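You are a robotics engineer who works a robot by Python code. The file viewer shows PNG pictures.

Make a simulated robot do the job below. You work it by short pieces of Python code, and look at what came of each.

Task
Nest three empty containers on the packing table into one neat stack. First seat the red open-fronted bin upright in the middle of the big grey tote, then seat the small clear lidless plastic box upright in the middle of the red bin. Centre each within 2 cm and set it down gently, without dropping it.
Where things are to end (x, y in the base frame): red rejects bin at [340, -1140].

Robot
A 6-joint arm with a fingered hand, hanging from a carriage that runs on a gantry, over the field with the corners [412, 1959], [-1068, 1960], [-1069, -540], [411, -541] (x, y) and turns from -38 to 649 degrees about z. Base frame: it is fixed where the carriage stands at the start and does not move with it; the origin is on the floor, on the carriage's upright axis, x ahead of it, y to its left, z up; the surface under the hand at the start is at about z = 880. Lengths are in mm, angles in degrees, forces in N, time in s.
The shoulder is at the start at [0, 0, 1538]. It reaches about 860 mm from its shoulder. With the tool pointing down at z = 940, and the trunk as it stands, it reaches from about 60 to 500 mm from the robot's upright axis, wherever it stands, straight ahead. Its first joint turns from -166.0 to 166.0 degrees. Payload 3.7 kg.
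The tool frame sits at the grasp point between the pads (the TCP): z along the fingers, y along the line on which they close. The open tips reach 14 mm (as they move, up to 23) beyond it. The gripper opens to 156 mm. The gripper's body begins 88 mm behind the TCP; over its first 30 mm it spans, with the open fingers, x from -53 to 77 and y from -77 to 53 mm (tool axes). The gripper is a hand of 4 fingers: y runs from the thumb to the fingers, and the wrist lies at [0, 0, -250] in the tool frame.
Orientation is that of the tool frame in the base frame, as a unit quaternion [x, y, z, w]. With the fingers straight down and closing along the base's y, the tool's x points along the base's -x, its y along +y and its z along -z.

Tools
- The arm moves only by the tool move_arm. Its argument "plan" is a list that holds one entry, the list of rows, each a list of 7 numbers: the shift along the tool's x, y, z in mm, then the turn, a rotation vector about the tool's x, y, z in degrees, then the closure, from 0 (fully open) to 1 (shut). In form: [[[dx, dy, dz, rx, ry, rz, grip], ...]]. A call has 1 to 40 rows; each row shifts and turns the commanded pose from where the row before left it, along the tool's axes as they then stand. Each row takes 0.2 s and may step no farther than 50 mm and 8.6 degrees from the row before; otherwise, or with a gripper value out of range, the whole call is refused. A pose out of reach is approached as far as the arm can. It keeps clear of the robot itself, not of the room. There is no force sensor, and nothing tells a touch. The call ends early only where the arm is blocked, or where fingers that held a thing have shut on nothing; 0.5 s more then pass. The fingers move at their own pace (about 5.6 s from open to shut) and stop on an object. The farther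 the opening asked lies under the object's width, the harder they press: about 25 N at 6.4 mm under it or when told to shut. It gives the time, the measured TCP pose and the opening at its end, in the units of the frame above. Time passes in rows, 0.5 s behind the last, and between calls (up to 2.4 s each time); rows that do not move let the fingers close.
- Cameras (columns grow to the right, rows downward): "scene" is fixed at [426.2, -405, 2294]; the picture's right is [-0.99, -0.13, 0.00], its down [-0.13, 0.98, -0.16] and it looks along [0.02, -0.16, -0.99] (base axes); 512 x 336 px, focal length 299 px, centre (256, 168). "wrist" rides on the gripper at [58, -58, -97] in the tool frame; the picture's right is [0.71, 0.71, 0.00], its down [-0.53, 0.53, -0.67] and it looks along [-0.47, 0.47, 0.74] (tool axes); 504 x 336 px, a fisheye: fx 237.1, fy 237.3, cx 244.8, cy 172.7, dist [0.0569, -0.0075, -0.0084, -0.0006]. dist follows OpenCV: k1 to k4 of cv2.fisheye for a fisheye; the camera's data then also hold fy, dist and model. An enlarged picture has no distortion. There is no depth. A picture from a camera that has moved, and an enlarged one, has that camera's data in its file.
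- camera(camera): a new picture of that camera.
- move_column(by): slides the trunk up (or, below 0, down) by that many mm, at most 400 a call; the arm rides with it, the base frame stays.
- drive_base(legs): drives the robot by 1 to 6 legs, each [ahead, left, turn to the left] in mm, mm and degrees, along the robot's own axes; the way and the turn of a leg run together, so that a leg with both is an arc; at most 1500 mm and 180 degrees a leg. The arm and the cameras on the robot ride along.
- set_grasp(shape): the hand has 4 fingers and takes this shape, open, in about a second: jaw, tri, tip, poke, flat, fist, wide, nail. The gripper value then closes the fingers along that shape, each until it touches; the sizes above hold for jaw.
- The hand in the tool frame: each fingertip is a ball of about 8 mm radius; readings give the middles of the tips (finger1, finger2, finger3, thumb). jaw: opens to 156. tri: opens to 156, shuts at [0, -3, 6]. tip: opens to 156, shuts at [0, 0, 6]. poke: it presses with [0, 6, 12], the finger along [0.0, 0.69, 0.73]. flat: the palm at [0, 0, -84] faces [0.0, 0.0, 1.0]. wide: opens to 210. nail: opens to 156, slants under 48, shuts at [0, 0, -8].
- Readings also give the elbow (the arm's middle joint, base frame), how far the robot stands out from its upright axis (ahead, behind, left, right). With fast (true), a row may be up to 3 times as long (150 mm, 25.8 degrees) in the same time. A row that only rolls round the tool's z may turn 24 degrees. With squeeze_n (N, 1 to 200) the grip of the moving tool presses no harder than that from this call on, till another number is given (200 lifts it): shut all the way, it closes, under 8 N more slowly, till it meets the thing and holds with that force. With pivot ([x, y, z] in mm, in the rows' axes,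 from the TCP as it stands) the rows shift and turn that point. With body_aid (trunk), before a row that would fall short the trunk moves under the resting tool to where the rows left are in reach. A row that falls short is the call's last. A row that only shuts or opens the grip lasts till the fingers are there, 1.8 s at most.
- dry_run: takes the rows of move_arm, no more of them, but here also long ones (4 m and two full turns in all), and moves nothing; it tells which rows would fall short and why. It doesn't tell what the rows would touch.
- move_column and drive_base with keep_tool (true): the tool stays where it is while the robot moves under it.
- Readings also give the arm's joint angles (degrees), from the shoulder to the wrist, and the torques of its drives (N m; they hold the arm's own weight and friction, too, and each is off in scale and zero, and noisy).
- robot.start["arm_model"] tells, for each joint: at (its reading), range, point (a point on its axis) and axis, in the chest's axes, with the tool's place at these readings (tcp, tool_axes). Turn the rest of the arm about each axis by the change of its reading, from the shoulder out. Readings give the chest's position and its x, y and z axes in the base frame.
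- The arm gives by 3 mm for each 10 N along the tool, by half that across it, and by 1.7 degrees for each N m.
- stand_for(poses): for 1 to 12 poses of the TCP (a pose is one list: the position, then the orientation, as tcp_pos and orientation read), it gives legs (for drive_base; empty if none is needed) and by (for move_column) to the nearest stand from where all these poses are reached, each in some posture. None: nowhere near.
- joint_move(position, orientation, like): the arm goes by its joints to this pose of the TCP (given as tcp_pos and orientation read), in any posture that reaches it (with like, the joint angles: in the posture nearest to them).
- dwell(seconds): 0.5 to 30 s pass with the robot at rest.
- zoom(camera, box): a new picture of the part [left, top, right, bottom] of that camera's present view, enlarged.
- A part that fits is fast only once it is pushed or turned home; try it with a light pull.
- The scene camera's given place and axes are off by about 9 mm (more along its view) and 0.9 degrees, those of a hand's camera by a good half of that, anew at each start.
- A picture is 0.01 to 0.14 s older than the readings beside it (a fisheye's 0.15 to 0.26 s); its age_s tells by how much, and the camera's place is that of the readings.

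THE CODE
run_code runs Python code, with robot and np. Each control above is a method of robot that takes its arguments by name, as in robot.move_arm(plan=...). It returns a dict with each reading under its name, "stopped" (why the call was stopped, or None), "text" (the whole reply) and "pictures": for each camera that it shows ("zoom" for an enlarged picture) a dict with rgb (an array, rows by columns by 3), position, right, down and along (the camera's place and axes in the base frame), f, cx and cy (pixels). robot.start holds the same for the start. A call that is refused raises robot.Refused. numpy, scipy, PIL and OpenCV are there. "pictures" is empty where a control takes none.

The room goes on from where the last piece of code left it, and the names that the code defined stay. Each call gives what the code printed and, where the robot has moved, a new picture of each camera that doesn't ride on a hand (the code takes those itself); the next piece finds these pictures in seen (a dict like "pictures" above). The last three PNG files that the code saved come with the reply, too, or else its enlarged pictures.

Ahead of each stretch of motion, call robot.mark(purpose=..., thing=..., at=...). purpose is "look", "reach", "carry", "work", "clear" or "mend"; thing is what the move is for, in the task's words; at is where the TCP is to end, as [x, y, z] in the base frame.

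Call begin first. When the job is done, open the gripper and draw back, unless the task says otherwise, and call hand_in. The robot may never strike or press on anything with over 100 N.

Request:
begin()

```text
The code runs in /workdir/runs/start0.
t: 0.0
tcp_pos: [478.7, 169.4, 1128.8]
orientation: [0.0, 1.0, 0.0, 0.0]
gripper_width: 156.0
shape: jaw
fingertips: [[86.0, -0.4, 5.6], [0.2, 85.7, 6.3], [-86.3, 0.0, 6.7], [0.1, -85.6, 5.8]]
joint angles: [-19.5, 41.0, 0.0, 72.6, 0.0, -113.6, -70.5]
joint torques: [0.05, 16.51, -0.56, 5.98, -0.07, -0.13, -0.02]
elbow: [233.9, 80.3, 1303.4]
trunk travel left (down, up): [-605.0, 74.0]
robot x, y, heading: [-1.8, 1.4, 0.1]
stands out: [572.0, 94.0, 264.0, 94.0]
chest position: [-0.1, 0.4, 1538.5]
chest axes: [[1.0, 0.0, 0.0], [0.0, 1.0, 0.0], [0.0, 0.0, 1.0]]
at 0 s; pictures: scene
```

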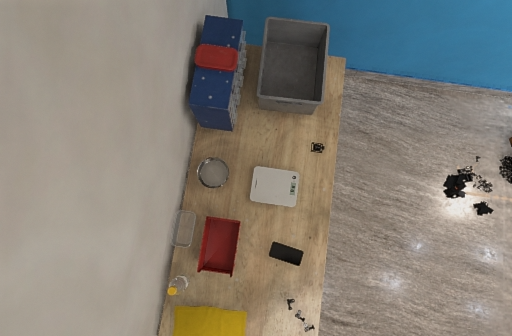

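```python
from PIL import Image
import cv2
s=robot.start
print({k:v for k,v in s.items() if k not in('pictures','text')})
p=s['pictures']['scene']
print({k:v for k,v in p.items() if k!='rgb'})
z1=robot.zoom(camera='scene',box=[160,195,270,290])
z2=robot.zoom(camera='scene',box=[230,5,360,125])
w=robot.camera(camera='wrist')
for n,z in (('z1',z1),('z2',z2),('w0',w)):
    q=list(z['pictures'].values())[0]
    print({k:v for k,v in q.items() if k!='rgb'},q['rgb'].shape)
    Image.fromarray(q['rgb']).save(n+'.png')
```

```text
{'stopped': None, 't': 0.0, 'tcp_pos': [478.7, 169.4, 1128.8], 'orientation': [0.0, 1.0, 0.0, 0.0], 'gripper_width': 156.0, 'shape': 'jaw', 'fingertips': [[86.0, -0.4, 5.6], [0.2, 85.7, 6.3], [-86.3, 0.0, 6.7], [0.1, -85.6, 5.8]], 'joint angles': [-19.5, 41.0, 0.0, 72.6, 0.0, -113.6, -70.5], 'joint torques': [0.05, 16.51, -0.56, 5.98, -0.07, -0.13, -0.02], 'elbow': [233.9, 80.3, 1303.4], 'trunk travel left (down, up)': [-605.0, 74.0], 'robot x, y, heading': [-1.8, 1.4, 0.1], 'stands out': [572.0, 94.0, 264.0, 94.0], 'chest position': [-0.1, 0.4, 1538.5], 'chest axes': [[1.0, 0.0, 0.0], [0.0, 1.0, 0.0], [0.0, 0.0, 1.0]], 'arm_model': {'at': [-19.5, 40.99, 0.0, 72.58, -0.03, -113.57, -70.47], 'range': [[-164.0, 164.0], [-66.0, 124.0], [0.0, 0.0], [2.0, 147.0], [-84.0, 84.0], [-115.0, 115.0], [-172.0, 172.0]], 'point': [[0.0, 0.0, 98.4], [0.0, 0.0, 0.0], [63.0, 22.3, -76.8], [234.8, 83.2, -233.1], [414.3, 146.7, -188.4], [477.5, 169.1, -159.1], [477.5, 169.1, -229.1]], 'axis': [[0.0, 0.0, -1.0], [0.3338, -0.9426, 0.0], [0.0, 0.0, 0.0], [0.3338, -0.9426, 0.0], [0.3769, 0.1335, -0.9166], [0.3342, -0.9425, 0.0002], [0.0, -0.0002, -1.0]], 'slides': [False, False, False, False, False, False, False], 'tcp': [477.5, 169.1, -409.5], 'tool_axes': [[-1.0, 0.0001,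 0.0], [0.0001, 1.0, -0.0002], [0.0, -0.0002, -1.0]]}}
{'position': array([ 426.2, -405. , 2294. ]), 'right': array([-0.9916, -0.1295,  0.    ]), 'down': array([-0.1278,  0.9787, -0.1605]), 'along': array([ 0.0208, -0.1591, -0.987 ]), 'f': 298.7, 'cx': 256.0, 'cy': 168.0, 'age_s': 0.142}
{'position': array([ 426.2, -405. , 2294. ]), 'right': array([-0.9916, -0.1295,  0.    ]), 'down': array([-0.1278,  0.9787, -0.1605]), 'along': array([ 0.0208, -0.1591, -0.987 ]), 'f': 1056.6, 'cx': 401.0, 'cy': -95.5, 'age_s': 0.142} (336, 512, 3)
{'position': array([ 426.2, -405. , 2294. ]), 'right': array([-0.9916, -0.1295,  0.    ]), 'down': array([-0.1278,  0.9787, -0.1605]), 'along': array([ 0.0208, -0.1591, -0.987 ]), 'f': 836.5, 'cx': 146.8, 'cy': 456.4, 'age_s': 0.142} (336, 512, 3)
{'position': array([ 418.4,  110.8, 1224.3]), 'right': array([-7.064e-01,  7.078e-01, -6.000e-04]), 'down': array([0.5263, 0.5258, 0.6682]), 'along': array([ 0.4733,  0.4717, -0.7439]), 'f': 237.1, 'cx': 244.8, 'cy': 172.7, 'fy': 237.3, 'dist': array([ 0.0569, -0.0075, -0.0084, -0.0006]), 'model': 'fisheye', 'age_s': 0.209} (336, 504, 3)
at 0 s; pictures: z1.png, z2.png, w0.png
```

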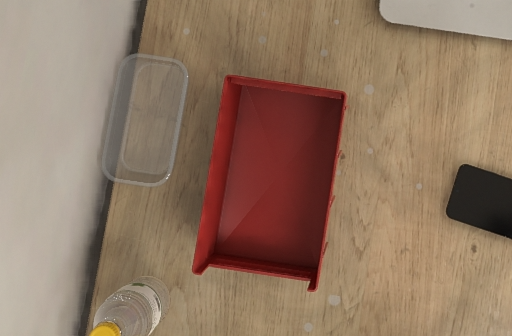

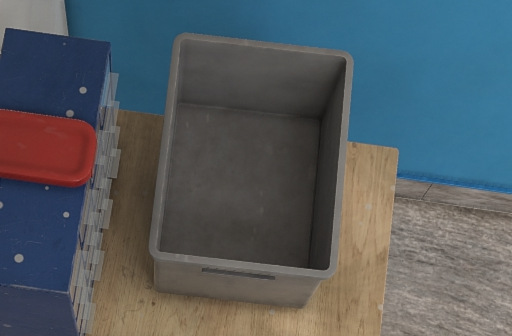

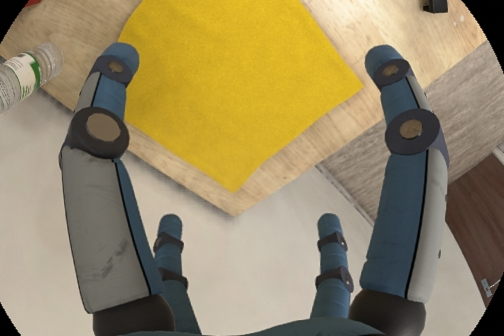

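```python
def ray(p,u,v):
    if p.get('model')=='fisheye':
        K=np.array([[p['f'],0,p['cx']],[0,p['fy'],p['cy']],[0,0,1.]])
        x,y=cv2.fisheye.undistortPoints(np.array([[[u,v]]],float),K,np.array(p['dist'],float))[0,0]
    else:
        x,y=(u-p['cx'])/p['f'],(v-p['cy'])/p['f']
    d=x*np.array(p['right'])+y*np.array(p['down'])+np.array(p['along'])
    return np.array(p['position'],float),d/np.linalg.norm(d)
def atz(p,u,v,z):
    o,d=ray(p,u,v); return o+d*(z-o[2])/d[2]
def proj(p,P):
    r=np.atleast_2d(np.array(P,float))-p['position']
    c=np.stack([r@p['right'],r@p['down'],r@p['along']],1)
    if p.get('model')=='fisheye':
        rr=np.hypot(c[:,0],c[:,1]); th=np.arctan2(rr,c[:,2]); k=p['dist']
        td=th*(1+k[0]*th**2+k[1]*th**4+k[2]*th**6+k[3]*th**8)
        return np.stack([p['cx']+p['f']*td*c[:,0]/rr,p['cy']+p['fy']*td*c[:,1]/rr],1)
    return np.stack([p['cx']+p['f']*c[:,0]/c[:,2],p['cy']+p['f']*c[:,1]/c[:,2]],1)
def pic(r): return list(r['pictures'].values())[0]
def save(p,n,s=2):
    im=Image.fromarray(p['rgb']); im.resize((im.width*s,im.height*s),Image.LANCZOS).save(n+'.png')
np.set_printoptions(precision=1,suppress=True)
S0=robot.start['pictures']['scene']; W0=pic(w)
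Zred=pic(robot.zoom(camera='scene',box=[166,212,272,282]))
Zbox=pic(robot.zoom(camera='scene',box=[143,200,228,256]))
Ztote=pic(robot.zoom(camera='scene',box=[212,12,372,117]))
save(Zred,'a');save(Zbox,'b');save(Ztote,'c')
```

```text
at 0 s; pictures: a.png, b.png, c.png
```

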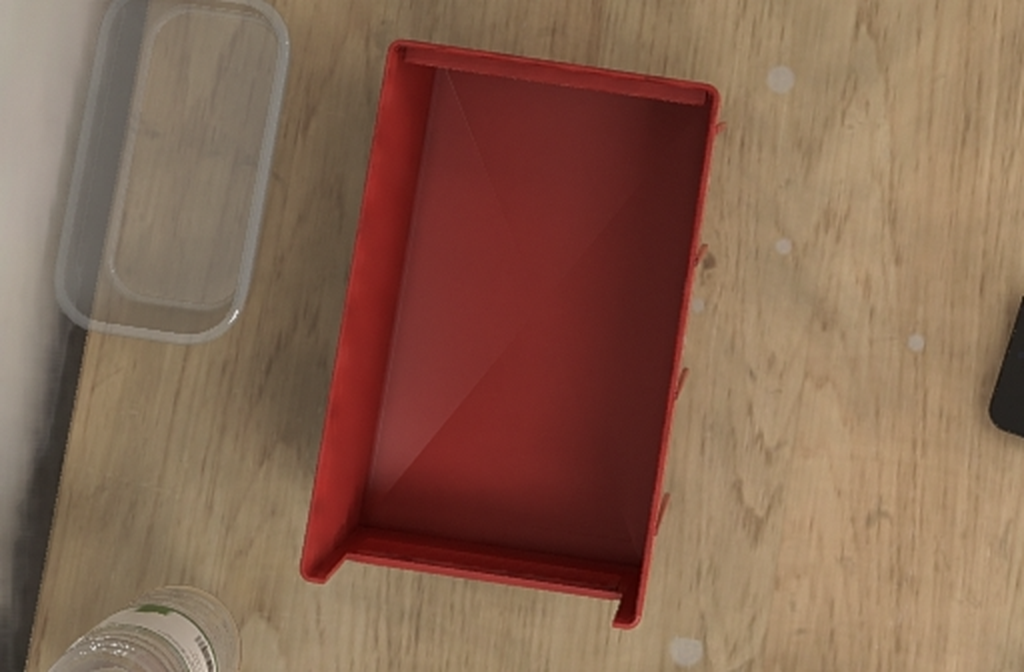

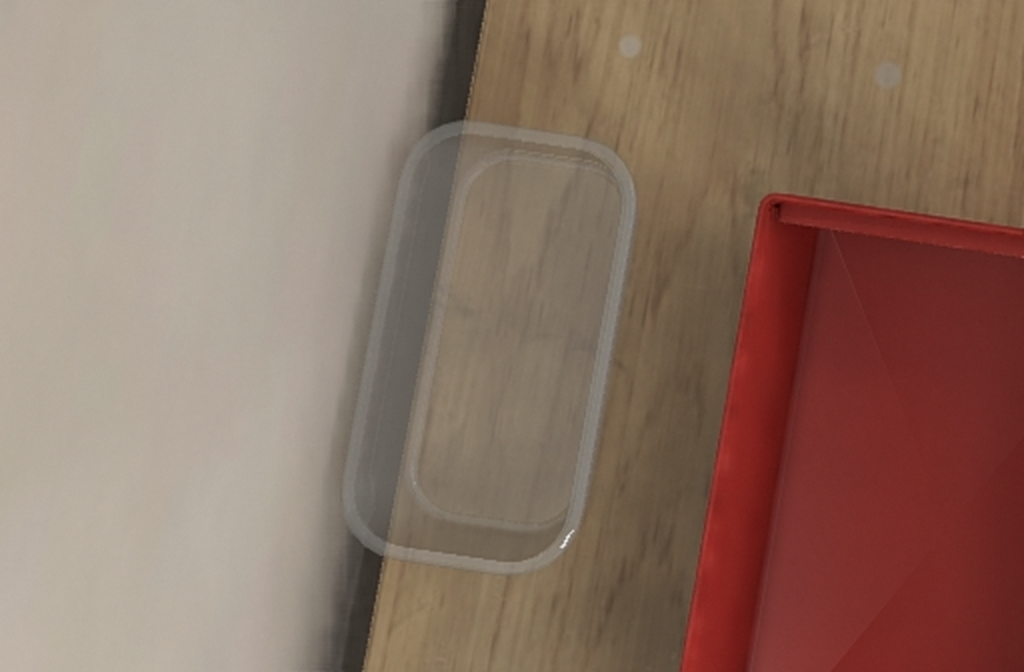

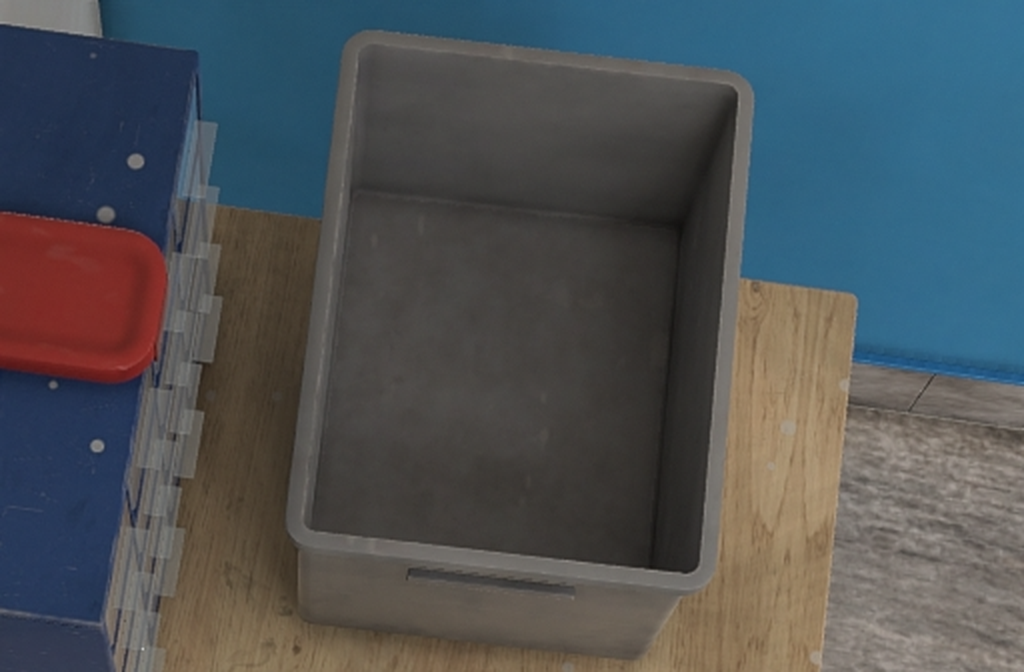

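```python
def A(p,u,v,z,s=2): return atz(p,(u+.5)/s-.5,(v+.5)/s-.5,z)
print('tote floor',[A(Ztote,*q,884) for q in [(354,190),(682,224),(652,566)]])
print('tote outer bottom',[A(Ztote,*q,880) for q in [(297,620),(645,660)]])
for z in (1080,1100,1120,1150):
    P=[A(Ztote,*q,z) for q in [(345,28),(756,73),(712,595),(284,545)]]
    print('tote rim',z,P,np.mean(P,0))
    P=[A(Ztote,*q,z) for q in [(360,42),(738,84),(697,574),(305,531)]]
    print('   inner',z,P,np.mean(P,0))
print('red floor',[A(Zred,*q,883) for q in [(436,66),(362,524),(640,565)]])
for z in (960,980,1000,1020):
    P=[A(Zred,*q,z) for q in [(389,39),(720,86),(638,630),(300,580)]]
    print('red rim',z,P,np.mean(P,0))
print('box floor',[A(Zbox,*q,882) for q in [(540,155),(490,525),(432,340),(597,350)]])
for z in (920,940,960):
    P=[A(Zbox,*q,z) for q in [(530,128),(460,569),(368,340),(611,360)]]
    print('box rim',z,P,np.mean(P,0))
print('table edge',A(Zbox,485,0,880),A(Zbox,363,670,880), A(Ztote,856,295,880),A(Ztote,822,670,880),A(Ztote,218,207,880))
```

```text
tote floor [array([  483.9, -1291.8,   884. ]), array([  220. , -1296.4,   884. ]), array([  215.4, -1006.8,   884. ])]
tote outer bottom [array([ 483. , -929.1,  880. ]), array([ 212.7, -931.9,  880. ])]
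tote rim 1080 [array([  497.4, -1290.3,  1080. ]), array([  208.5, -1293. ,  1080. ]), array([ 203.1, -908.1, 1080. ]), array([ 490.4, -906. , 1080. ])] [  349.8 -1099.4  1080. ]
   inner 1080 [array([  485.6, -1280.9,  1080. ]), array([  220.2, -1283. ,  1080. ]), array([ 214.4, -921.4, 1080. ]), array([ 477.7, -917.6, 1080. ])] [  349.5 -1100.7  1080. ]
tote rim 1100 [array([  496.2, -1275.7,  1100. ]), array([  212. , -1278.4,  1100. ]), array([ 206.8, -899.8, 1100. ]), array([ 489.3, -897.7, 1100. ])] [  351.1 -1087.9  1100. ]
   inner 1100 [array([  484.6, -1266.5,  1100. ]), array([  223.5, -1268.5,  1100. ]), array([ 217.9, -912.9, 1100. ]), array([ 476.8, -909.1, 1100. ])] [  350.7 -1089.3  1100. ]
tote rim 1120 [array([  495. , -1261.1,  1120. ]), array([  215.6, -1263.8,  1120. ]), array([ 210.4, -891.5, 1120. ]), array([ 488.3, -889.5, 1120. ])] [  352.3 -1076.5  1120. ]
   inner 1120 [array([  483.6, -1252.1,  1120. ]), array([  226.9, -1254.1,  1120. ]), array([ 221.4, -904.4, 1120. ]), array([ 476. , -900.7, 1120. ])] [  352.  -1077.8  1120. ]
tote rim 1150 [array([  493.3, -1239.3,  1150. ]), array([  221. , -1241.8,  1150. ]), array([ 216. , -879.1, 1150. ]), array([ 486.7, -877.1, 1150. ])] [  354.2 -1059.3  1150. ]
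   inner 1150 [array([  482.2, -1230.4,  1150. ]), array([  232. , -1232.4,  1150. ]), array([ 226.6, -891.7, 1150. ]), array([ 474.7, -888. , 1150. ])] [  353.9 -1060.6  1150. ]
red floor [array([ 632.5, -367.6,  883. ]), array([ 634.5, -151.9,  883. ]), array([ 501.4, -150.5,  883. ])]
red rim 960 [array([ 644.6, -378.9,  960. ]), array([ 490.9, -377.5,  960. ]), array([ 494.2, -136.8,  960. ]), array([ 646.7, -138.4,  960. ])] [ 569.1 -257.9  960. ]
red rim 980 [array([ 641.3, -379.3,  980. ]), array([ 489.9, -378. ,  980. ]), array([ 493.2, -140.8,  980. ]), array([ 643.4, -142.4,  980. ])] [ 567.  -260.1  980. ]
red rim 1000 [array([ 638. , -379.7, 1000. ]), array([ 488.9, -378.4, 1000. ]), array([ 492.2, -144.9, 1000. ]), array([ 640.1, -146.4, 1000. ])] [ 564.8 -262.3 1000. ]
red rim 1020 [array([ 634.7, -380.1, 1020. ]), array([ 488. , -378.8, 1020. ]), array([ 491.2, -148.9, 1020. ]), array([ 636.8, -150.4, 1020. ])] [ 562.7 -264.5 1020. ]
box floor [array([ 744.6, -380.6,  882. ]), array([ 740.4, -239.7,  882. ]), array([ 774.3, -305.4,  882. ]), array([ 710.4, -309.9,  882. ])]
box rim 920 [array([ 741.5, -390.7,  920. ]), array([ 740.3, -227. ,  920. ]), array([ 788.8, -305. ,  920. ]), array([ 697. , -309.5,  920. ])] [ 741.9 -308.1  920. ]
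box rim 940 [array([ 736.9, -391. ,  940. ]), array([ 735.7, -229.6,  940. ]), array([ 783.5, -306.4,  940. ]), array([ 693. , -310.9,  940. ])] [ 737.3 -309.5  940. ]
box rim 960 [array([ 732.3, -391.2,  960. ]), array([ 731.2, -232.2,  960. ]), array([ 778.2, -307.9,  960. ]), array([ 689.1, -312.3,  960. ])] [ 732.7 -310.9  960. ]
table edge [ 776.5 -437.2  880. ] [ 779.8 -180.1  880. ] [   76.  -1255.7   880. ] [  76.6 -941.5  880. ] [  590.5 -1265.4   880. ]
at 0 s; pictures: none, as the robot has not moved
```

```python
from scipy.spatial.transform import Rotation as Rot
save(W0,'a',3); save(S0,'b',3)
Zc=pic(robot.zoom(camera='scene',box=[170,0,330,105])); 
Zy=pic(robot.zoom(camera='scene',box=[155,231,325,336])); save(Zy,'c')
def ori(yaw,tilt=0):
    # yaw about z from start orientation; tilt about base x (fingers toward -y for tilt>0)
    return Rot.from_euler('x',-tilt,degrees=True)*Rot.from_euler('z',yaw,degrees=True)*Rot.from_quat([0,1,0,0])
print(ori(90,15).as_matrix())
for t in (0,5,10,15):
  for yaw in (90,-90):
    q=list(ori(yaw,t).as_quat())
    r=robot.stand_for(poses=[[340,-1140,970]+q,[340,-1140,1200]+q])
    print(t,yaw,r['text'] if r else r)
```

```text
[[-0.  -1.   0. ]
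 [-1.   0.  -0.3]
 [ 0.3 -0.  -1. ]]
0 90 legs: None
by: None
0 -90 legs: None
by: None
5 90 legs: None
by: None
5 -90 legs: None
by: None
10 90 legs: None
by: None
10 -90 legs: None
by: None
15 90 legs: [[300.1, -540.5, 0.0]]
by: -200.0
15 -90 legs: [[300.1, -540.5, 0.0]]
by: -200.0
at 0 s; pictures: scene, a.png, b.png, c.png
```

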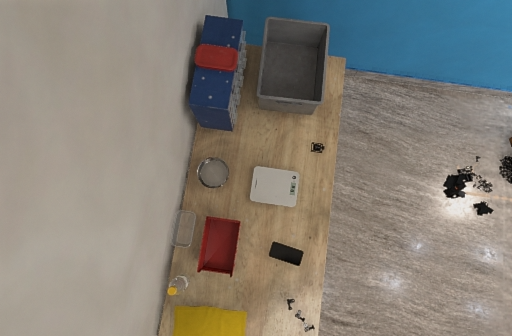

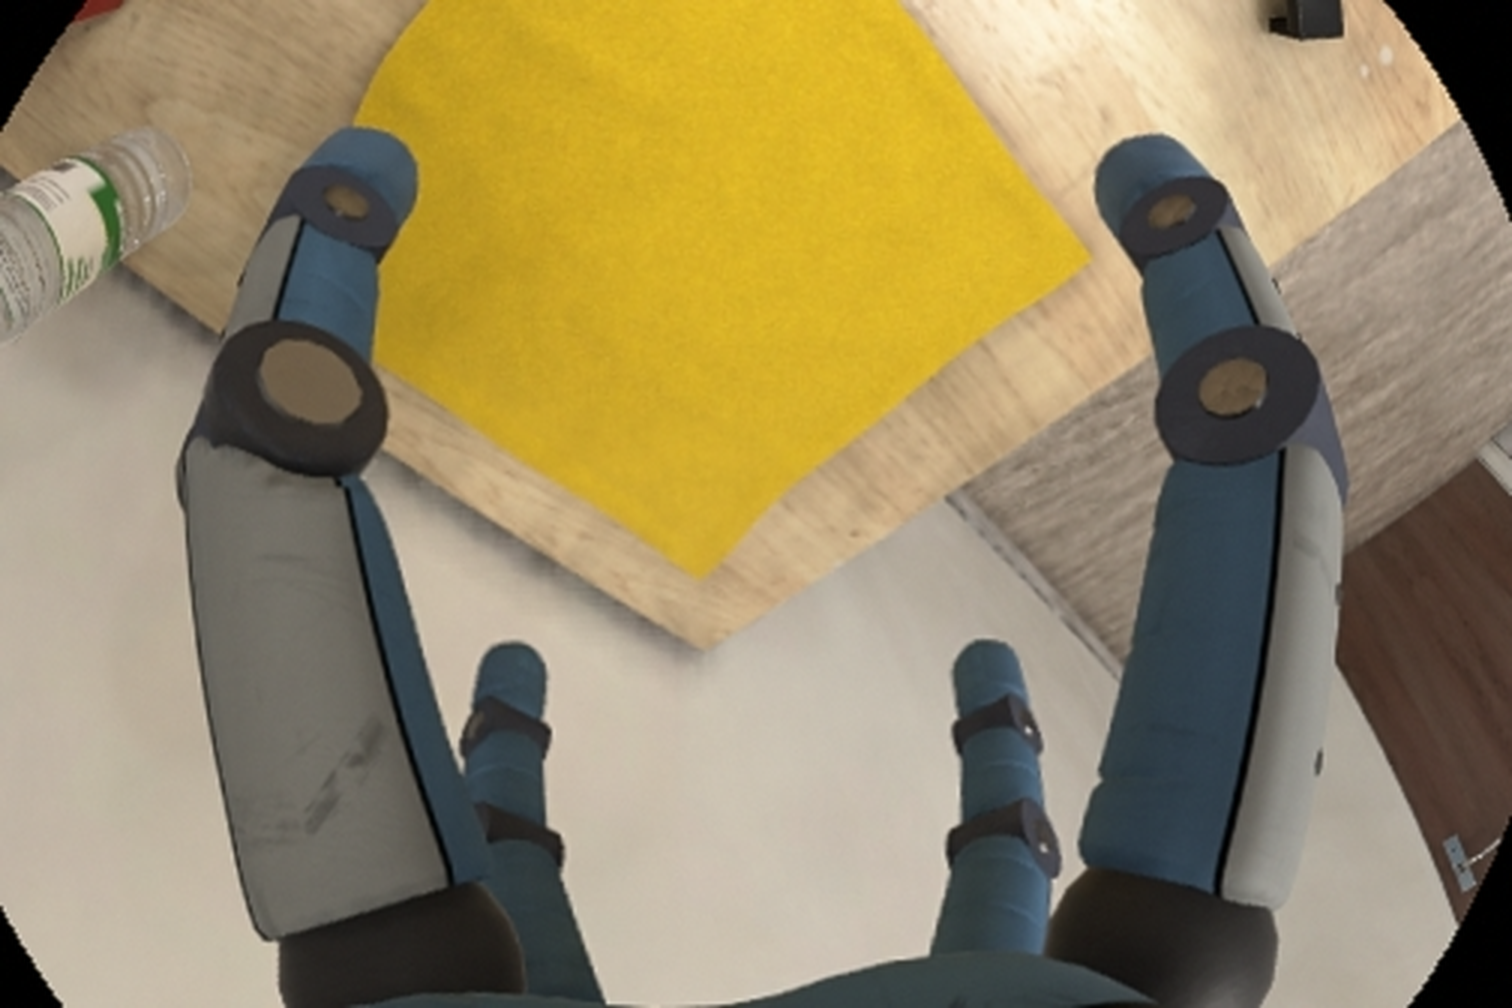

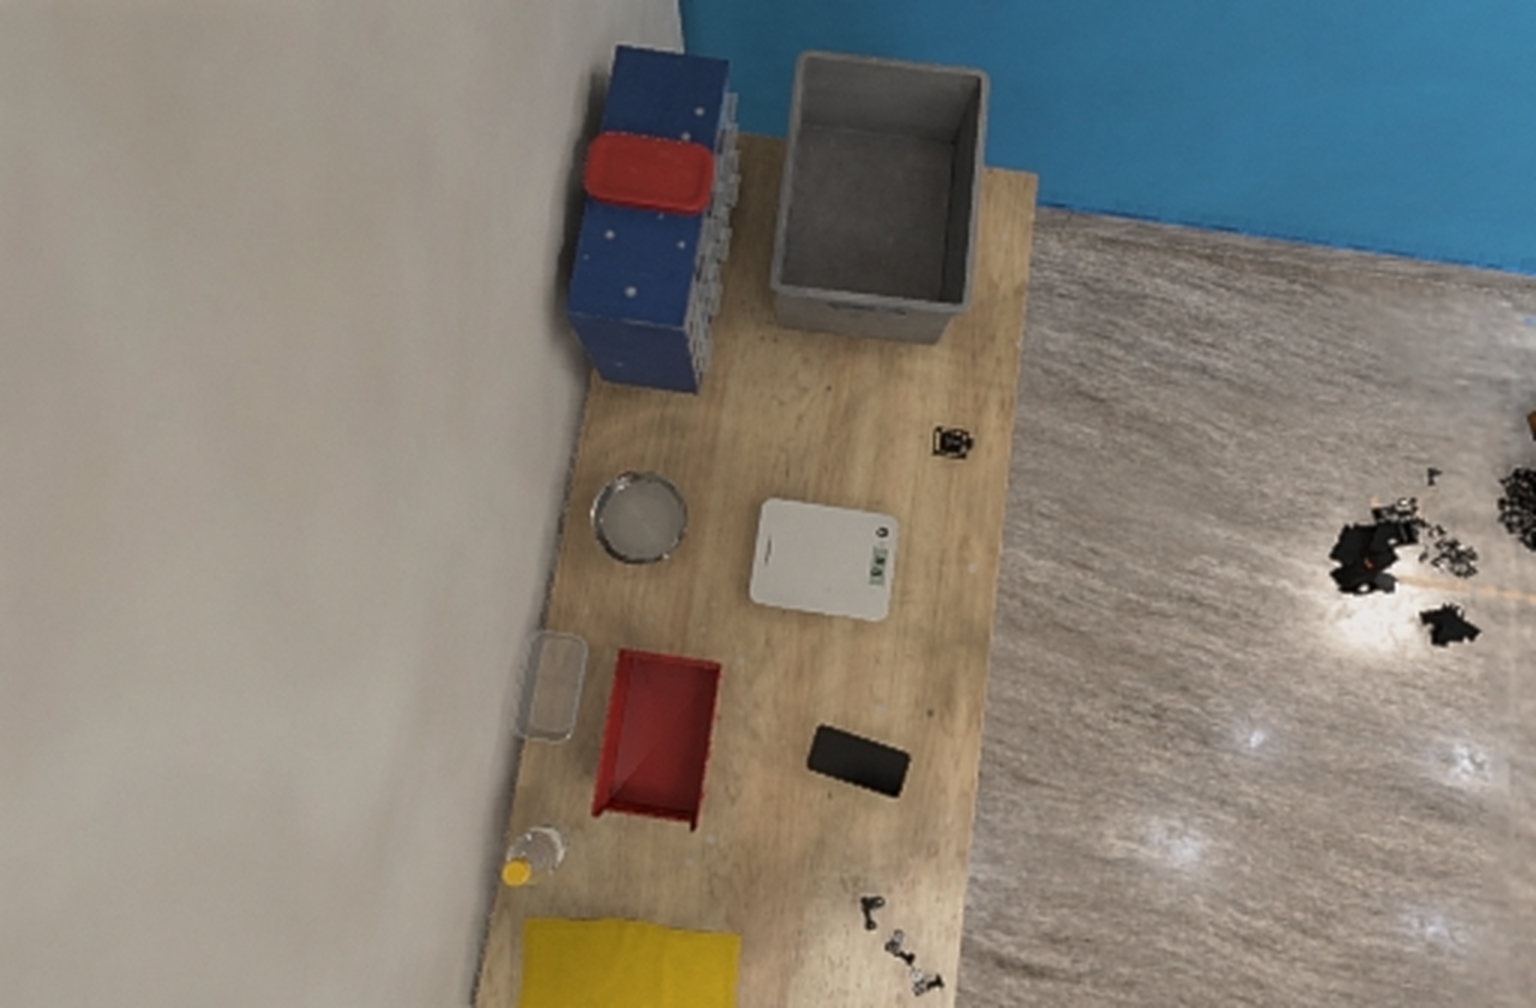

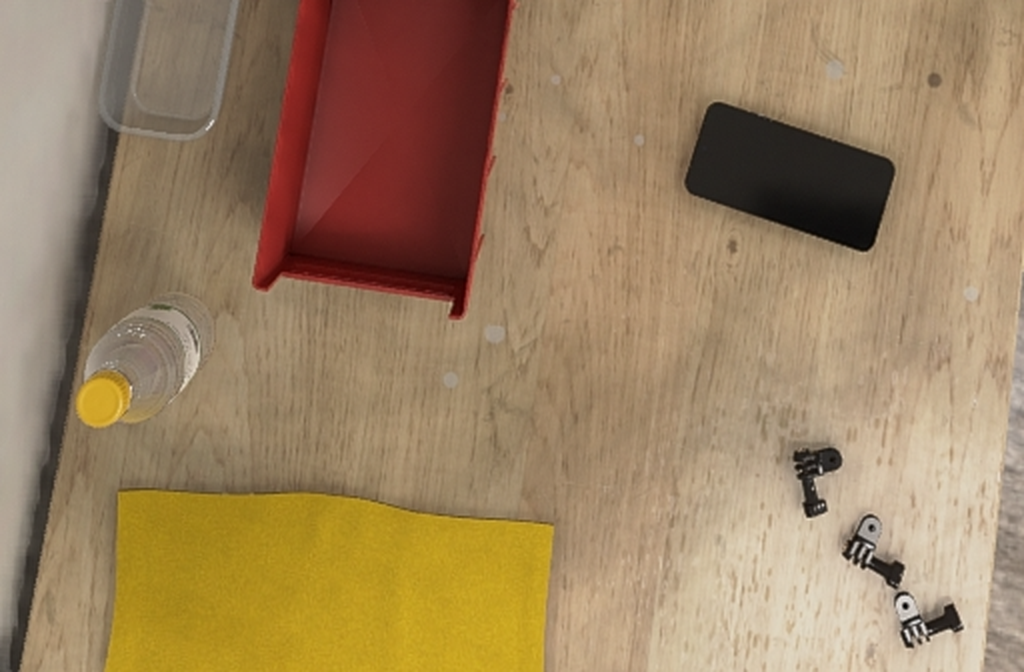

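```python
print('table corner',A(W0,706,652,880,3),'edge',A(W0,120,262,880,3),A(W0,390,452,880,3),'end',A(W0,1455,122,880,3),A(W0,1000,455,880,3))
print('wall foot',A(W0,962,490,0,3),A(W0,1120,662,0,3))
print('blue wall foot',A(S0,1040,208,0,3),A(S0,1530,273,0,3))
o,d=ray(S0,686/3,50/3)
yw=A(S0,1040,208,0,3)[1]
print('corner',o+d*(yw-o[1])/d[1])
print('bottle',A(Zy,170,338,880),A(W0,145,178,880,3))
for z in (1060,1080,1100): print(A(Zy,100,404,z))
print('cabinet',A(S0,604,380,880,3),A(S0,698,393,880,3),[A(S0,685,328,z,3) for z in (1100,1150,1200)])
am=robot.start['arm_model']
def fk(q):
    R=np.eye(3);t=np.zeros(3);pts=[]
    for i in range(7):
        a=np.array(am['axis'][i]);p=np.array(am['point'][i])
        pts.append(R@p+t)
        if np.linalg.norm(a)==0: continue
        Ri=Rot.from_rotvec(a/np.linalg.norm(a)*np.radians(q[i]-am['at'][i])).as_matrix()
        t=t+R@(p-Ri@p);R=R@Ri
    return R@np.array(am['tcp'])+t,R@np.array(am['tool_axes']).T,np.array(pts)
for e in range(2,148,12):
    q=list(am['at']);q[3]=e
    print(e,np.linalg.norm(fk(q)[2][5]).round(1),end='; ')
# fingertips in the wrist picture
Rt=Rot.from_quat(robot.start['orientation']).as_matrix()
tips=np.array(robot.start['fingertips'])@Rt.T+robot.start['tcp_pos']
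print((proj(W0,tips)+.5)*3)
```

```text
table corner [753.9 412.4 880. ] edge [754.3 -87.4 880. ] [753.  131.8 880. ] end [102.  409.1 880. ] [482.4 408.2 880. ]
wall foot [ 766.3 1191.6    0. ] [ 763.9 2186.4    0. ]
blue wall foot [ -155.3 -1688.9     0. ] [-1486.3 -1672.7     0. ]
corner [  778.2 -1688.9   485.8]
bottle [715.8 -79.7 880. ] [689.9 -88.9 880. ]
[ 717.3  -74.7 1060. ]
[ 712.5  -80.1 1080. ]
[ 707.8  -85.4 1100. ]
cabinet [ 750.5 -803.4  880. ] [ 594.9 -801.5  880. ] [array([ 599.9, -830.3, 1100. ]), array([ 592.7, -812.5, 1150. ]), array([ 585.4, -794.7, 1200. ])]
2 606.0; 14 609.0; 26 605.4; 38 595.3; 50 578.8; 62 556.0; 74 527.3; 86 492.9; 98 453.3; 110 409.0; 122 360.5; 134 308.6; 146 254.0; [[1131.3  183.4]
 [ 971.7  675.6]
 [ 492.7  675.3]
 [ 330.3  188.6]]
at 0 s; pictures: none, as the robot has not moved
```

```python
from scipy.spatial.transform import Slerp
from scipy.optimize import least_squares
from scipy.interpolate import PchipInterpolator
cur=robot.start
def pose(r=None):
    r=r or cur
    return np.array(r['tcp_pos'],float),Rot.from_quat(r['orientation'])
def rows_from(P,Rs,G,p0,R0):
    rows=[]
    for p,R,g in zip(P,Rs,G):
        d=R0.inv().apply(p-p0); rv=(R0.inv()*R).as_rotvec(degrees=True)
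        rows.append([float(x) for x in (*d,*rv,np.clip(g,0,1))]); p0,R0=p,R
    return rows
def path(wps,g0,p0=None,R0=None):
    # wps: (rows to get there, pos, Rot, grip); smooth through them, at rest at both ends
    if p0 is None: p0,R0=pose()
    T=np.cumsum([0]+[w[0] for w in wps]).astype(float)
    P=np.array([p0]+[w[1] for w in wps],float)
    Te=np.r_[T[0]-1,T,T[-1]+1]; ext=lambda a:np.concatenate([a[:1],a,a[-1:]])
    t=np.arange(1,T[-1]+1)
    Pp=PchipInterpolator(Te,ext(P))(t)
    RV=np.array([[0,0,0]]+[(w[2]*R0.inv()).as_rotvec() for w in wps])
    Rs=[Rot.from_rotvec(v)*R0 for v in PchipInterpolator(Te,ext(RV))(t)]
    G=np.interp(t,T,[g0]+[w[3] for w in wps])
    return rows_from(Pp,Rs,G,p0,R0),Pp,Rs
def ik(p,R,chest,q0=None):
    q0=np.array(q0 if q0 is not None else cur['joint angles'],float)
    def f(q):
        t,M,_=fk(q); return np.r_[t-(np.array(p)-chest),300*(Rot.from_matrix(M)*R.inv()).as_rotvec(),q[2]]
    s=least_squares(f,q0); return s.x,np.linalg.norm(s.fun)
def show(r):
    global cur
    cur=r
    for k in ('stopped','t','tcp_pos','orientation','gripper_width','fingertips','joint angles','joint torques','robot x, y, heading','chest position'): print(k,r.get(k))
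rows,Pp,Rs=path([(16,[455,-120,1105],ori(-90,17),0.14)],0.0)
print(np.abs(rows).max(0))
print(robot.dry_run(plan=[rows])['text'])
q=None
for p,R in list(zip(Pp,Rs))[::3]:
    q,e=ik(p,R,np.array(cur['chest position']),q); print(p,q,round(e,2))
print(ik([545,-275,955],ori(-90,17),np.array([90,-110,1538]),q))
print(ik([335,-1135,1165],ori(-90,17),np.array([220,-540,1538]),[80,40,0,60,0,-90,-80]))
print(ik([335,-1135,955],ori(-90,17),np.array([220,-540,1410]),[80,40,0,60,0,-90,-80]))
print(ik([335,-1135,915],ori(-90,17),np.array([220,-540,1410]),[80,40,0,60,0,-90,-80]))
```

```text
[19.5 23.9  6.9  1.2  1.2  8.3  0.1]
would fall short: row 5 (row 5: joint 5 at its end (1 is at the shoulder); short by 22.0 mm and 7.0 degrees; the last pose is in reach with the trunk moved by 50.0 mm; with body_aid the robot looks for a place from which the rows are in reach)
fingertips at the last pose, as now bent (base frame): [[454.0, -40.0, 1074.0], [540.0, -122.0, 1099.0], [454.0, -204.0, 1124.0], [368.0, -122.0, 1099.0]]
[ 478.4  166.1 1128.5] [ -19.1   40.9    0.    72.7   -0.5 -113.5  -69.4] 0.0
[ 475.   124.2 1125.1] [ -15.    37.1   -0.    79.2   -6.3 -115.3  -55.3] 0.0
[ 469.1   51.7 1119.1] [  -7.6   32.8    0.    85.8  -15.9 -117.   -32. ] 0.0
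[ 462.5  -28.4 1112.5] [   1.2   31.     0.    87.3  -26.4 -117.5   -6.5] 0.0
[ 457.2  -93.3 1107.2] [   8.7   31.9    0.    84.1  -35.6 -117.    15. ] 0.0
[ 455. -120. 1105.] [  11.8   33.    -0.    81.5  -39.9 -116.5   24.4] 0.0
(array([  22.8,   31.3,    0. ,   66.3,  -78. , -101.8,   54.5]), np.float64(78.03610383908278))
(array([ 81.6,  49.9,  -0. ,  61.1, -30.9, -94.8, -51.2]), np.float64(1.7938828333317315e-12))
(array([ 74.5,  46.8,   0. ,  48.9,  22.9, -78.4, -97.6]), np.float64(1.228100758237475e-12))
(array([ 76. ,  47.1,   0. ,  39.6,  11.8, -69.8, -87.7]), np.float64(2.3727443108395383e-13))
at 0 s; pictures: scene
```

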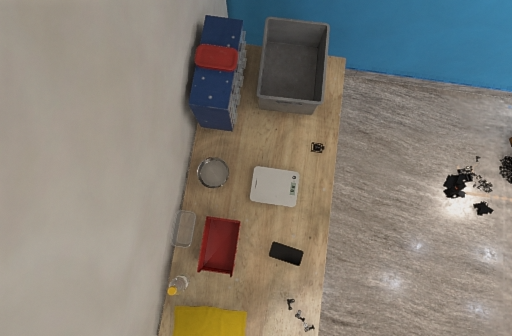

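```python
def ik2(p,R,chest):
    rel=np.array(p)-chest; az=np.degrees(np.arctan2(rel[1],rel[0]))
    best=None
    for j5 in (0,-40,40):
        q,e=ik(p,R,np.array(chest,float),[-az,40,0,70,j5,-100,az-j5])
        c=e+(abs(q[4])>84)*100+(q[3]<13)*50
        if best is None or c<best[0]-1e-3: best=(c,q)
    return best[1],round(best[0],1)
for tilt in (6,9):
  for Axy in ([130,-30],[200,30]):
    for H in (1400,1350):
        print('tilt',tilt,Axy,H)
        for z in (950,1000): print('   ',z,*ik2([545,-275,z],ori(-90,tilt),Axy+[H]))
  for H in (1400,1350):
    for z in (1165,1060,955,915): print('  tote',tilt,H,z,*ik2([335,-1135,z],ori(-90,tilt),[335,-540,H]))
```

```text
tilt 6 [130, -30] 1400
    950 [  30.2   32.5    0.    79.6  -15.5 -109.7  -15.7] 0.0
    1000 [  29.5   35.2   -0.    85.8  -11.  -118.5  -20. ] 0.0
tilt 6 [130, -30] 1350
    950 [  29.5   35.2   -0.    85.8  -11.  -118.5  -20. ] 0.0
    1000 [  29.2   39.2   -0.    90.    -8.8 -126.6  -22.2] 0.0
tilt 6 [200, 30] 1400
    950 [  40.9   27.9    0.    87.6  -12.1 -112.1  -29.8] 0.0
    1000 [  40.4   31.1    0.    93.4   -8.9 -121.   -32.9] 0.0
tilt 6 [200, 30] 1350
    950 [  40.4   31.1    0.    93.4   -8.9 -121.   -32.9] 0.0
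    1000 [  40.1   35.5    0.    97.5   -7.2 -129.3  -34.7] 0.0
  tote 6 1400 1165 [  90.    67.1    0.    55.5   -0.  -116.6  -90. ] 0.0
  tote 6 1400 1060 [  90.    58.3    0.    51.6   -0.  -103.9  -90. ] 0.0
  tote 6 1400 955 [ 90.   57.2   0.   31.5  -0.  -82.6 -90. ] 0.0
  tote 6 1400 915 [ 90.   61.4  -0.   13.4  -0.  -68.3 -90. ] 5.5
  tote 6 1350 1165 [  90.    72.9   -0.    53.7   -0.  -120.6  -90. ] 0.0
  tote 6 1350 1060 [  90.    61.9   -0.    54.9   -0.  -110.7  -90. ] 0.0
  tote 6 1350 955 [ 90.   56.1   0.   44.4   0.  -94.5 -90. ] 0.0
  tote 6 1350 915 [ 90.   56.5   0.   35.   -0.  -85.5 -90. ] 0.0
tilt 9 [130, -30] 1400
    950 [  30.1   31.9    0.    80.6  -23.9 -109.5   -7.7] 0.0
    1000 [  29.    34.4    0.    87.2  -16.8 -118.2  -14.4] 0.0
tilt 9 [130, -30] 1350
    950 [  29.    34.4    0.    87.2  -16.8 -118.2  -14.4] 0.0
    1000 [  28.5   38.3   -0.    91.5  -13.4 -126.2  -17.9] 0.0
tilt 9 [200, 30] 1400
    950 [  40.7   26.9   -0.    89.4  -19.  -111.4  -23.4] 0.0
    1000 [  39.9   30.    -0.    95.4  -13.8 -120.3  -28.3] 0.0
tilt 9 [200, 30] 1350
    950 [  39.9   30.    -0.    95.4  -13.8 -120.3  -28.3] 0.0
    1000 [  39.5   34.3    0.    99.5  -11.2 -128.6  -31.1] 0.0
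  tote 9 1400 1165 [  90.    64.2   -0.    62.    -0.  -117.2  -90. ] 0.0
  tote 9 1400 1060 [  90.    55.    -0.    58.4   -0.  -104.4  -90. ] 0.0
  tote 9 1400 955 [ 90.   51.8   0.   42.4  -0.  -85.2 -90. ] 0.0
  tote 9 1400 915 [ 90.   54.7  -0.   27.5  -0.  -73.3 -90. ] 0.0
  tote 9 1350 1165 [  90.    70.    -0.    60.4   -0.  -121.4  -90. ] 0.0
  tote 9 1350 1060 [  90.    58.8   -0.    61.3   -0.  -111.1  -90. ] 0.0
  tote 9 1350 955 [ 90.   52.3  -0.   52.2   0.  -95.4 -90. ] 0.0
  tote 9 1350 915 [ 90.   51.7  -0.   44.8  -0.  -87.5 -90. ] 0.0
at 0 s; pictures: none, as the robot has not moved
```

```python
RG=ori(-90,9)
rows,Pp,Rs=path([(8,[468,-35,1102],ori(-45,4.5),0.07),(8,[442,-235,1090],RG,0.14)],0.0)
print(np.abs(rows).max(0))
print(robot.dry_run(plan=[rows])['text'])
q=None
for p,R in list(zip(Pp,Rs))[::3]:
    q,e=ik(p,R,np.array(cur['chest position']),q); print(p,q,round(e,2))
```

```text
[27.3 32.1  5.9  0.7  0.7  7.5  0.1]
would fall short: row 4 (row 4: joint 5 at its end (1 is at the shoulder); short by 11.0 mm and 2.0 degrees; another posture of the arm reaches the last pose; with body_aid the robot looks for a place from which the rows are in reach)
fingertips at the last pose, as now bent (base frame): [[441.0, -151.0, 1071.0], [527.0, -236.0, 1084.0], [441.0, -321.0, 1098.0], [355.0, -236.0, 1084.0]]
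[ 478.4  163.4 1127.9] [ -18.8   40.7   -0.    72.8   -0.4 -113.6  -69.5] 0.0
[ 475.2   92.5 1117.5] [ -11.3   36.4   -0.    78.9   -4.2 -115.4  -58.1] 0.0
[ 469.9   -6.9 1104.7] [   0.2   33.2   -0.    82.    -9.3 -115.4  -43.1] 0.0
[ 461.8  -94.7 1097.8] [  10.8   32.5   -0.    81.7  -14.1 -113.7  -29.6] 0.0
[ 448.9 -189.5 1092.3] [  22.4   34.    -0.    77.7  -21.8 -109.8  -12.3] 0.0
[ 442. -235. 1090.] [  28.    36.1   -0.    73.3  -28.1 -107.1   -1.3] 0.0
at 0 s; pictures: scene
```

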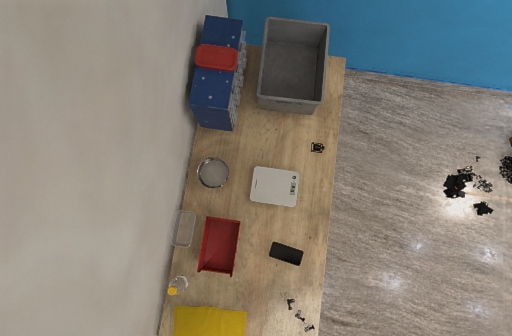

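```python
rows,Pp,Rs=path([(5,[492,70,1108],ori(-26,2.5),0.04),(5,[486,-90,1097],ori(-58,6),0.09),(6,[440,-232,1092],RG,0.14)],0.0)
print(np.abs(rows).max(0))
d=robot.dry_run(plan=[rows]);print(d['text'])
if 'would fall short: row' not in d['text']:
    robot.mark(purpose='reach',thing='red open-fronted bin',at=[545,-272,965])
    r=robot.set_grasp(shape='wide');print(r['fingertips'])
    show(robot.move_arm(plan=[rows]))
    C1=cur;W1=pic(robot.camera(camera='wrist'));save(W1,'a',3)
    S1=pic(robot.zoom(camera='scene',box=[160,195,340,313]));save(S1,'b',3)
```

```text
[25.  28.2  6.   0.6  0.6  7.1  0.1]
every row is in reach
fingertips at the last pose, as now bent (base frame): [[439.0, -148.0, 1073.0], [525.0, -233.0, 1086.0], [439.0, -318.0, 1100.0], [353.0, -233.0, 1086.0]]
[[113.0, -0.7, -10.6], [-0.5, 112.9, -11.5], [-113.0, 0.6, -11.8], [0.1, -112.7, -13.2]]
stopped None
t 4.6
tcp_pos [440.8, -233.2, 1089.5]
orientation [0.705, 0.705, -0.055, 0.055]
gripper_width 180.1
fingertips [[95.8, 0.3, -1.5], [0.0, 95.9, -0.2], [-95.7, 0.0, 0.3], [0.6, -95.2, -0.4]]
joint angles [27.8, 35.6, 0.0, 74.5, -26.8, -107.6, -2.4]
joint torques [-0.53, 15.74, -0.59, 5.15, -0.01, -0.13, 0.0]
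robot x, y, heading [-1.8, 1.4, 0.1]
chest position [-0.1, 0.4, 1538.5]
at 5 s; pictures: scene, a.png, b.png
```

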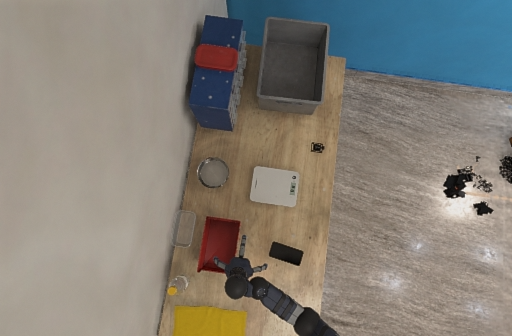

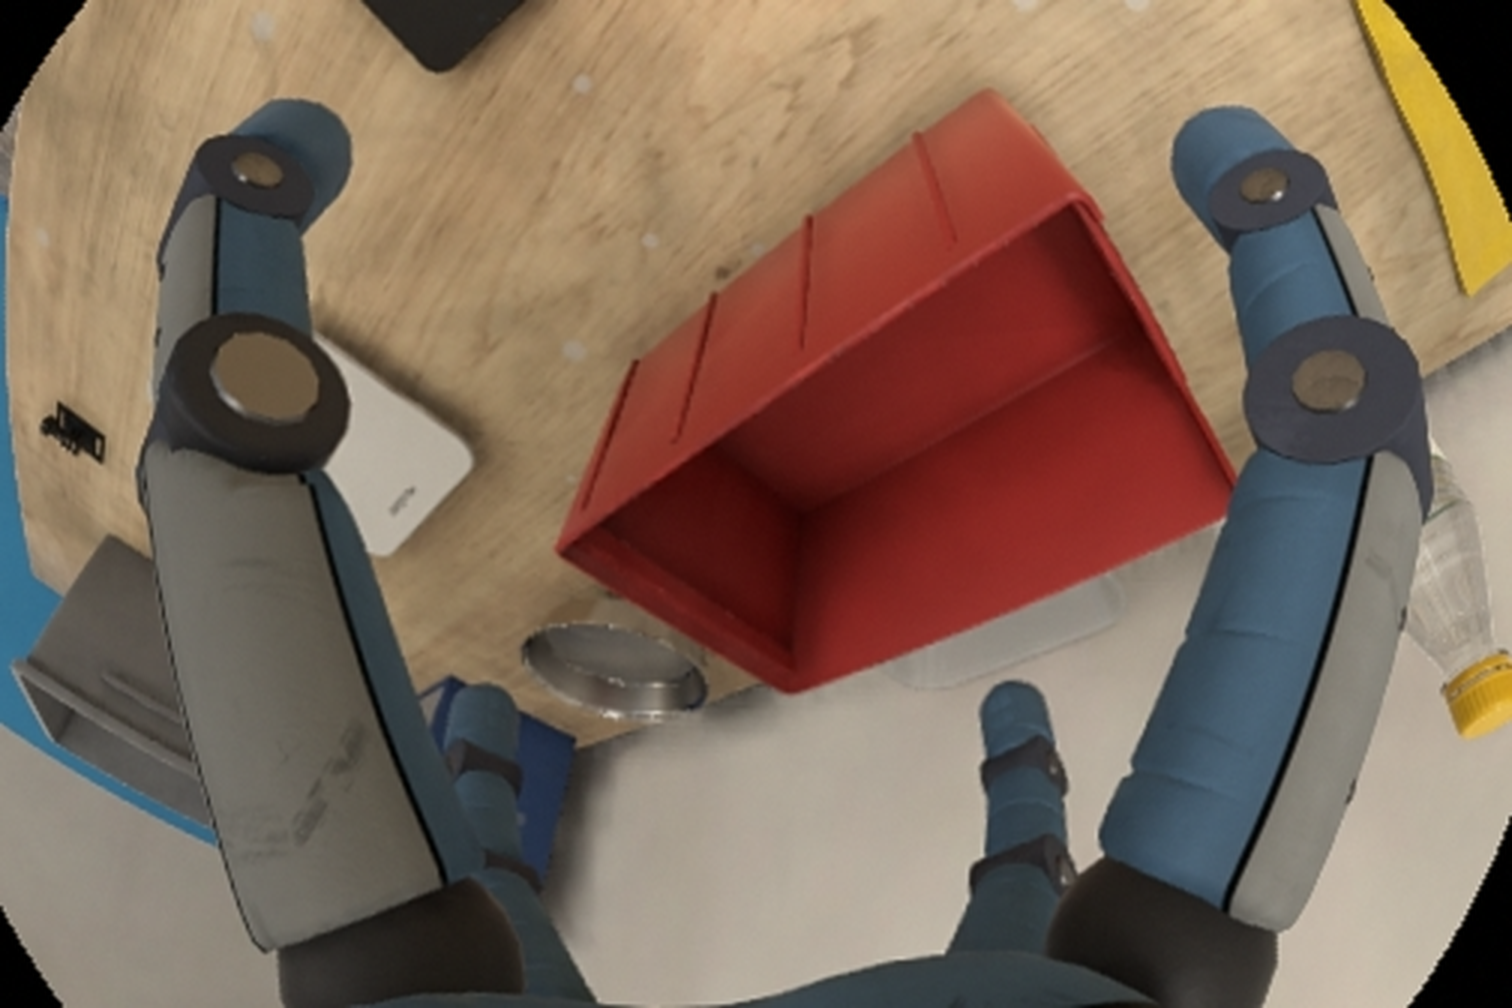

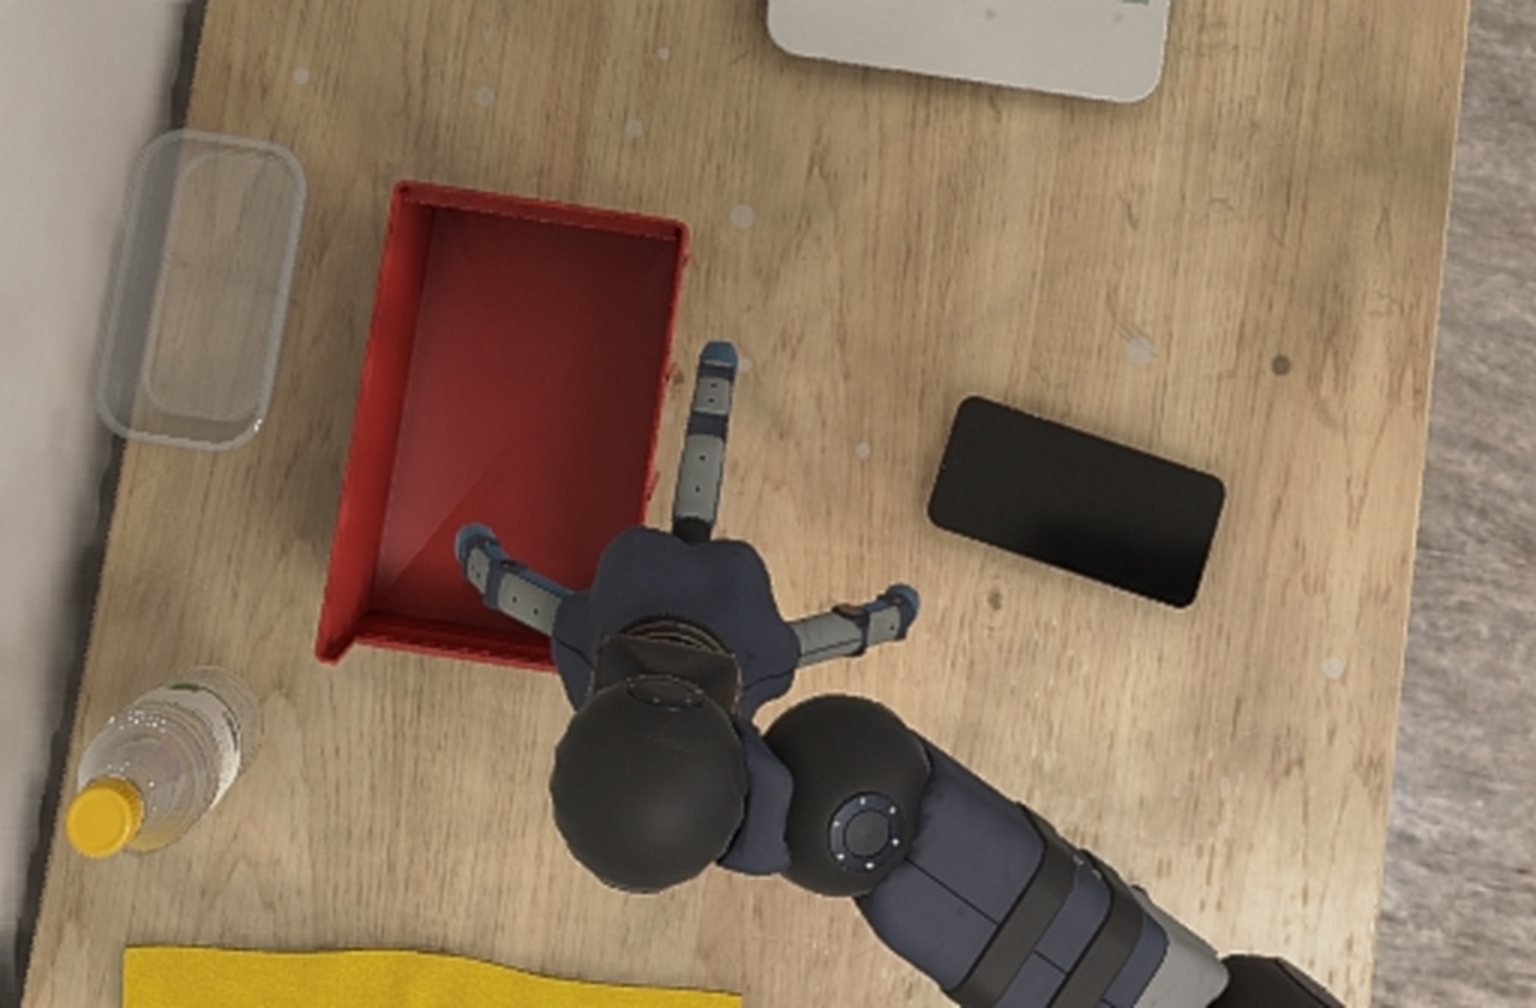

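```python
def U(u,v,s): return np.array([(u+.5)/s-.5,(v+.5)/s-.5])
def corr(p,x):
    M=np.array([p['right'],p['down'],p['along']]).T
    isscene=p['position'][2]>2000
    d=x[:6] if isscene else x[6:12]
    M2=M@Rot.from_rotvec(d[3:],degrees=True).as_matrix()
    q=dict(p); q['position']=p['position']+M@d[:3]; q['right'],q['down'],q['along']=M2.T
    return q
def tipsw(c):
    p,R=pose(c); return R.apply(c['fingertips'])+p
# name: (on_table, [(pic,u,v,scale,sigma_px_in_that_scale)])
OBS={
's1':(1,[(W1,263,25,3,3),(S1,1139,349,3,3)]),
's2':(1,[(W1,582,84,3,2),(S1,863,450,3,2)]),
's3':(1,[(W1,650,241,3,2),(S1,743,365,3,2)]),
's4':(1,[(W1,574,350,3,2),(S1,742,215,3,2)]),
's5':(1,[(W1,722,272,3,2),(S1,678,379,3,2)]),
'cloth':(1,[(W1,1470,296,3,4),(S1,125,948,3,3)]),
'rbn':(0,[(W1,557,549,3,3),(S1,686,224,3,3)]),
'rbf':(0,[(W1,790,693,3,3),(S1,397,183,3,3)]),
'cap':(0,[(W1,1495,716,3,10),(S1,100,823,3,4)]),
'tote_rim':(0,[(W1,13,664,3,4),(Ztote,708,587,2,5)]),
'tote_bot':(1,[(W1,107,535,3,4),(Ztote,642,657,2,5)]),
}
FIX=[(S1,475,542,3,4,tipsw(C1)[1]),(S1,718,359,3,4,tipsw(C1)[2]),(S1,901,603,3,4,tipsw(C1)[3])]
for i,(u,v) in enumerate([(1228,160),(1014,712),(485,715),(298,152)]): FIX.append((W1,u,v,3,10,tipsw(C1)[i]))
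for i,(u,v) in enumerate([(1148,186),(986,672),(511,674),(364,180)]): FIX.append((W0,u,v,3,10,tipsw(robot.start)[i]))
def tri(obs):
    Am=np.zeros((3,3));b=np.zeros(3)
    for p,u,v,s,*_ in obs:
        o,d=ray(p,*U(u,v,s)); M=np.eye(3)-np.outer(d,d); Am+=M;b+=M@o
    return np.linalg.solve(Am,b)
def ba():
    names=list(OBS)
    x0=np.r_[np.zeros(12),880,np.concatenate([tri(OBS[n][1]) for n in names])]
    def f(x):
        r=[x[:3]/[6,6,10],x[3:6]/.6,x[6:9]/3.5,x[9:12]/.4,[(x[12]-880)/5]]
        for i,n in enumerate(names):
            P=x[13+3*i:16+3*i]
            if OBS[n][0]: r.append([(P[2]-x[12])/.7])
            for p,u,v,s,sg in OBS[n][1]: r.append((proj(corr(p,x),P)[0]-U(u,v,s))*s/sg)
        for p,u,v,s,sg,P in FIX: r.append((proj(corr(p,x),P)[0]-U(u,v,s))*s/sg)
        return np.concatenate(r)
    s=least_squares(f,x0,loss='soft_l1')
    print('cost',s.cost,'max',np.abs(s.fun).max(),np.round(s.x[:13],2).tolist())
    for i,n in enumerate(names): print(n,s.x[13+3*i:16+3*i])
    return s.x[:13]
X=ba()
def B(p,u,v,z,s): return A(corr(p,X),u,v,z,s)
zt=X[12]
print('edges',B(Zbox,485,0,zt,2),B(Zbox,363,670,zt,2),B(Ztote,856,295,zt,2),B(Ztote,822,670,zt,2),B(S1,1370,960,zt,3),B(W0,706,652,zt,3),B(W0,120,262,zt,3),B(W1,580,748,zt,3))
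print('tote floor',[B(Ztote,*q,zt+4,2) for q in [(354,190),(682,224),(652,566)]],[B(Ztote,*q,zt,2) for q in [(297,620),(645,660)]])
```

```text
cost 9.001575395660893 max 1.4489621091230969 [2.22, 2.35, 8.76, 0.24, 0.87, -0.44, -3.67, -0.25, -0.48, 0.3, -0.11, 0.02, 886.44]
s1 [ 221.4 -350.3  886.4]
s2 [ 361.4 -279.   886.5]
s3 [ 429.9 -314.2  886.5]
s4 [ 441.8 -391.6  886.3]
s5 [ 463.4 -302.1  886.4]
cloth [705.1  18.4 886.5]
rbn [ 467.9 -384.8 1005.1]
rbf [ 611.5 -385.7 1004.9]
cap [ 682.7  -94.5 1095.6]
tote_rim [ 185.1 -930.  1058.5]
tote_bot [ 195.3 -940.8  886.5]
edges [ 747.6 -443.1  886.4] [ 749.2 -190.   886.4] [   57.4 -1263.    886.4] [  56.8 -949.   886.4] [ 66.9 -59.3 886.4] [747.3 400.  886.4] [749.2 -88.9 886.4] [ 740.  -818.3  886.4]
tote floor [array([  463.9, -1292.9,   890.4]), array([  201.5, -1301.5,   890.4]), array([  195.7, -1012.5,   890.4])] [array([ 461.1, -932.3,  886.4]), array([ 192.6, -937.9,  886.4])]
at 5 s; pictures: none, as the robot has not moved
```

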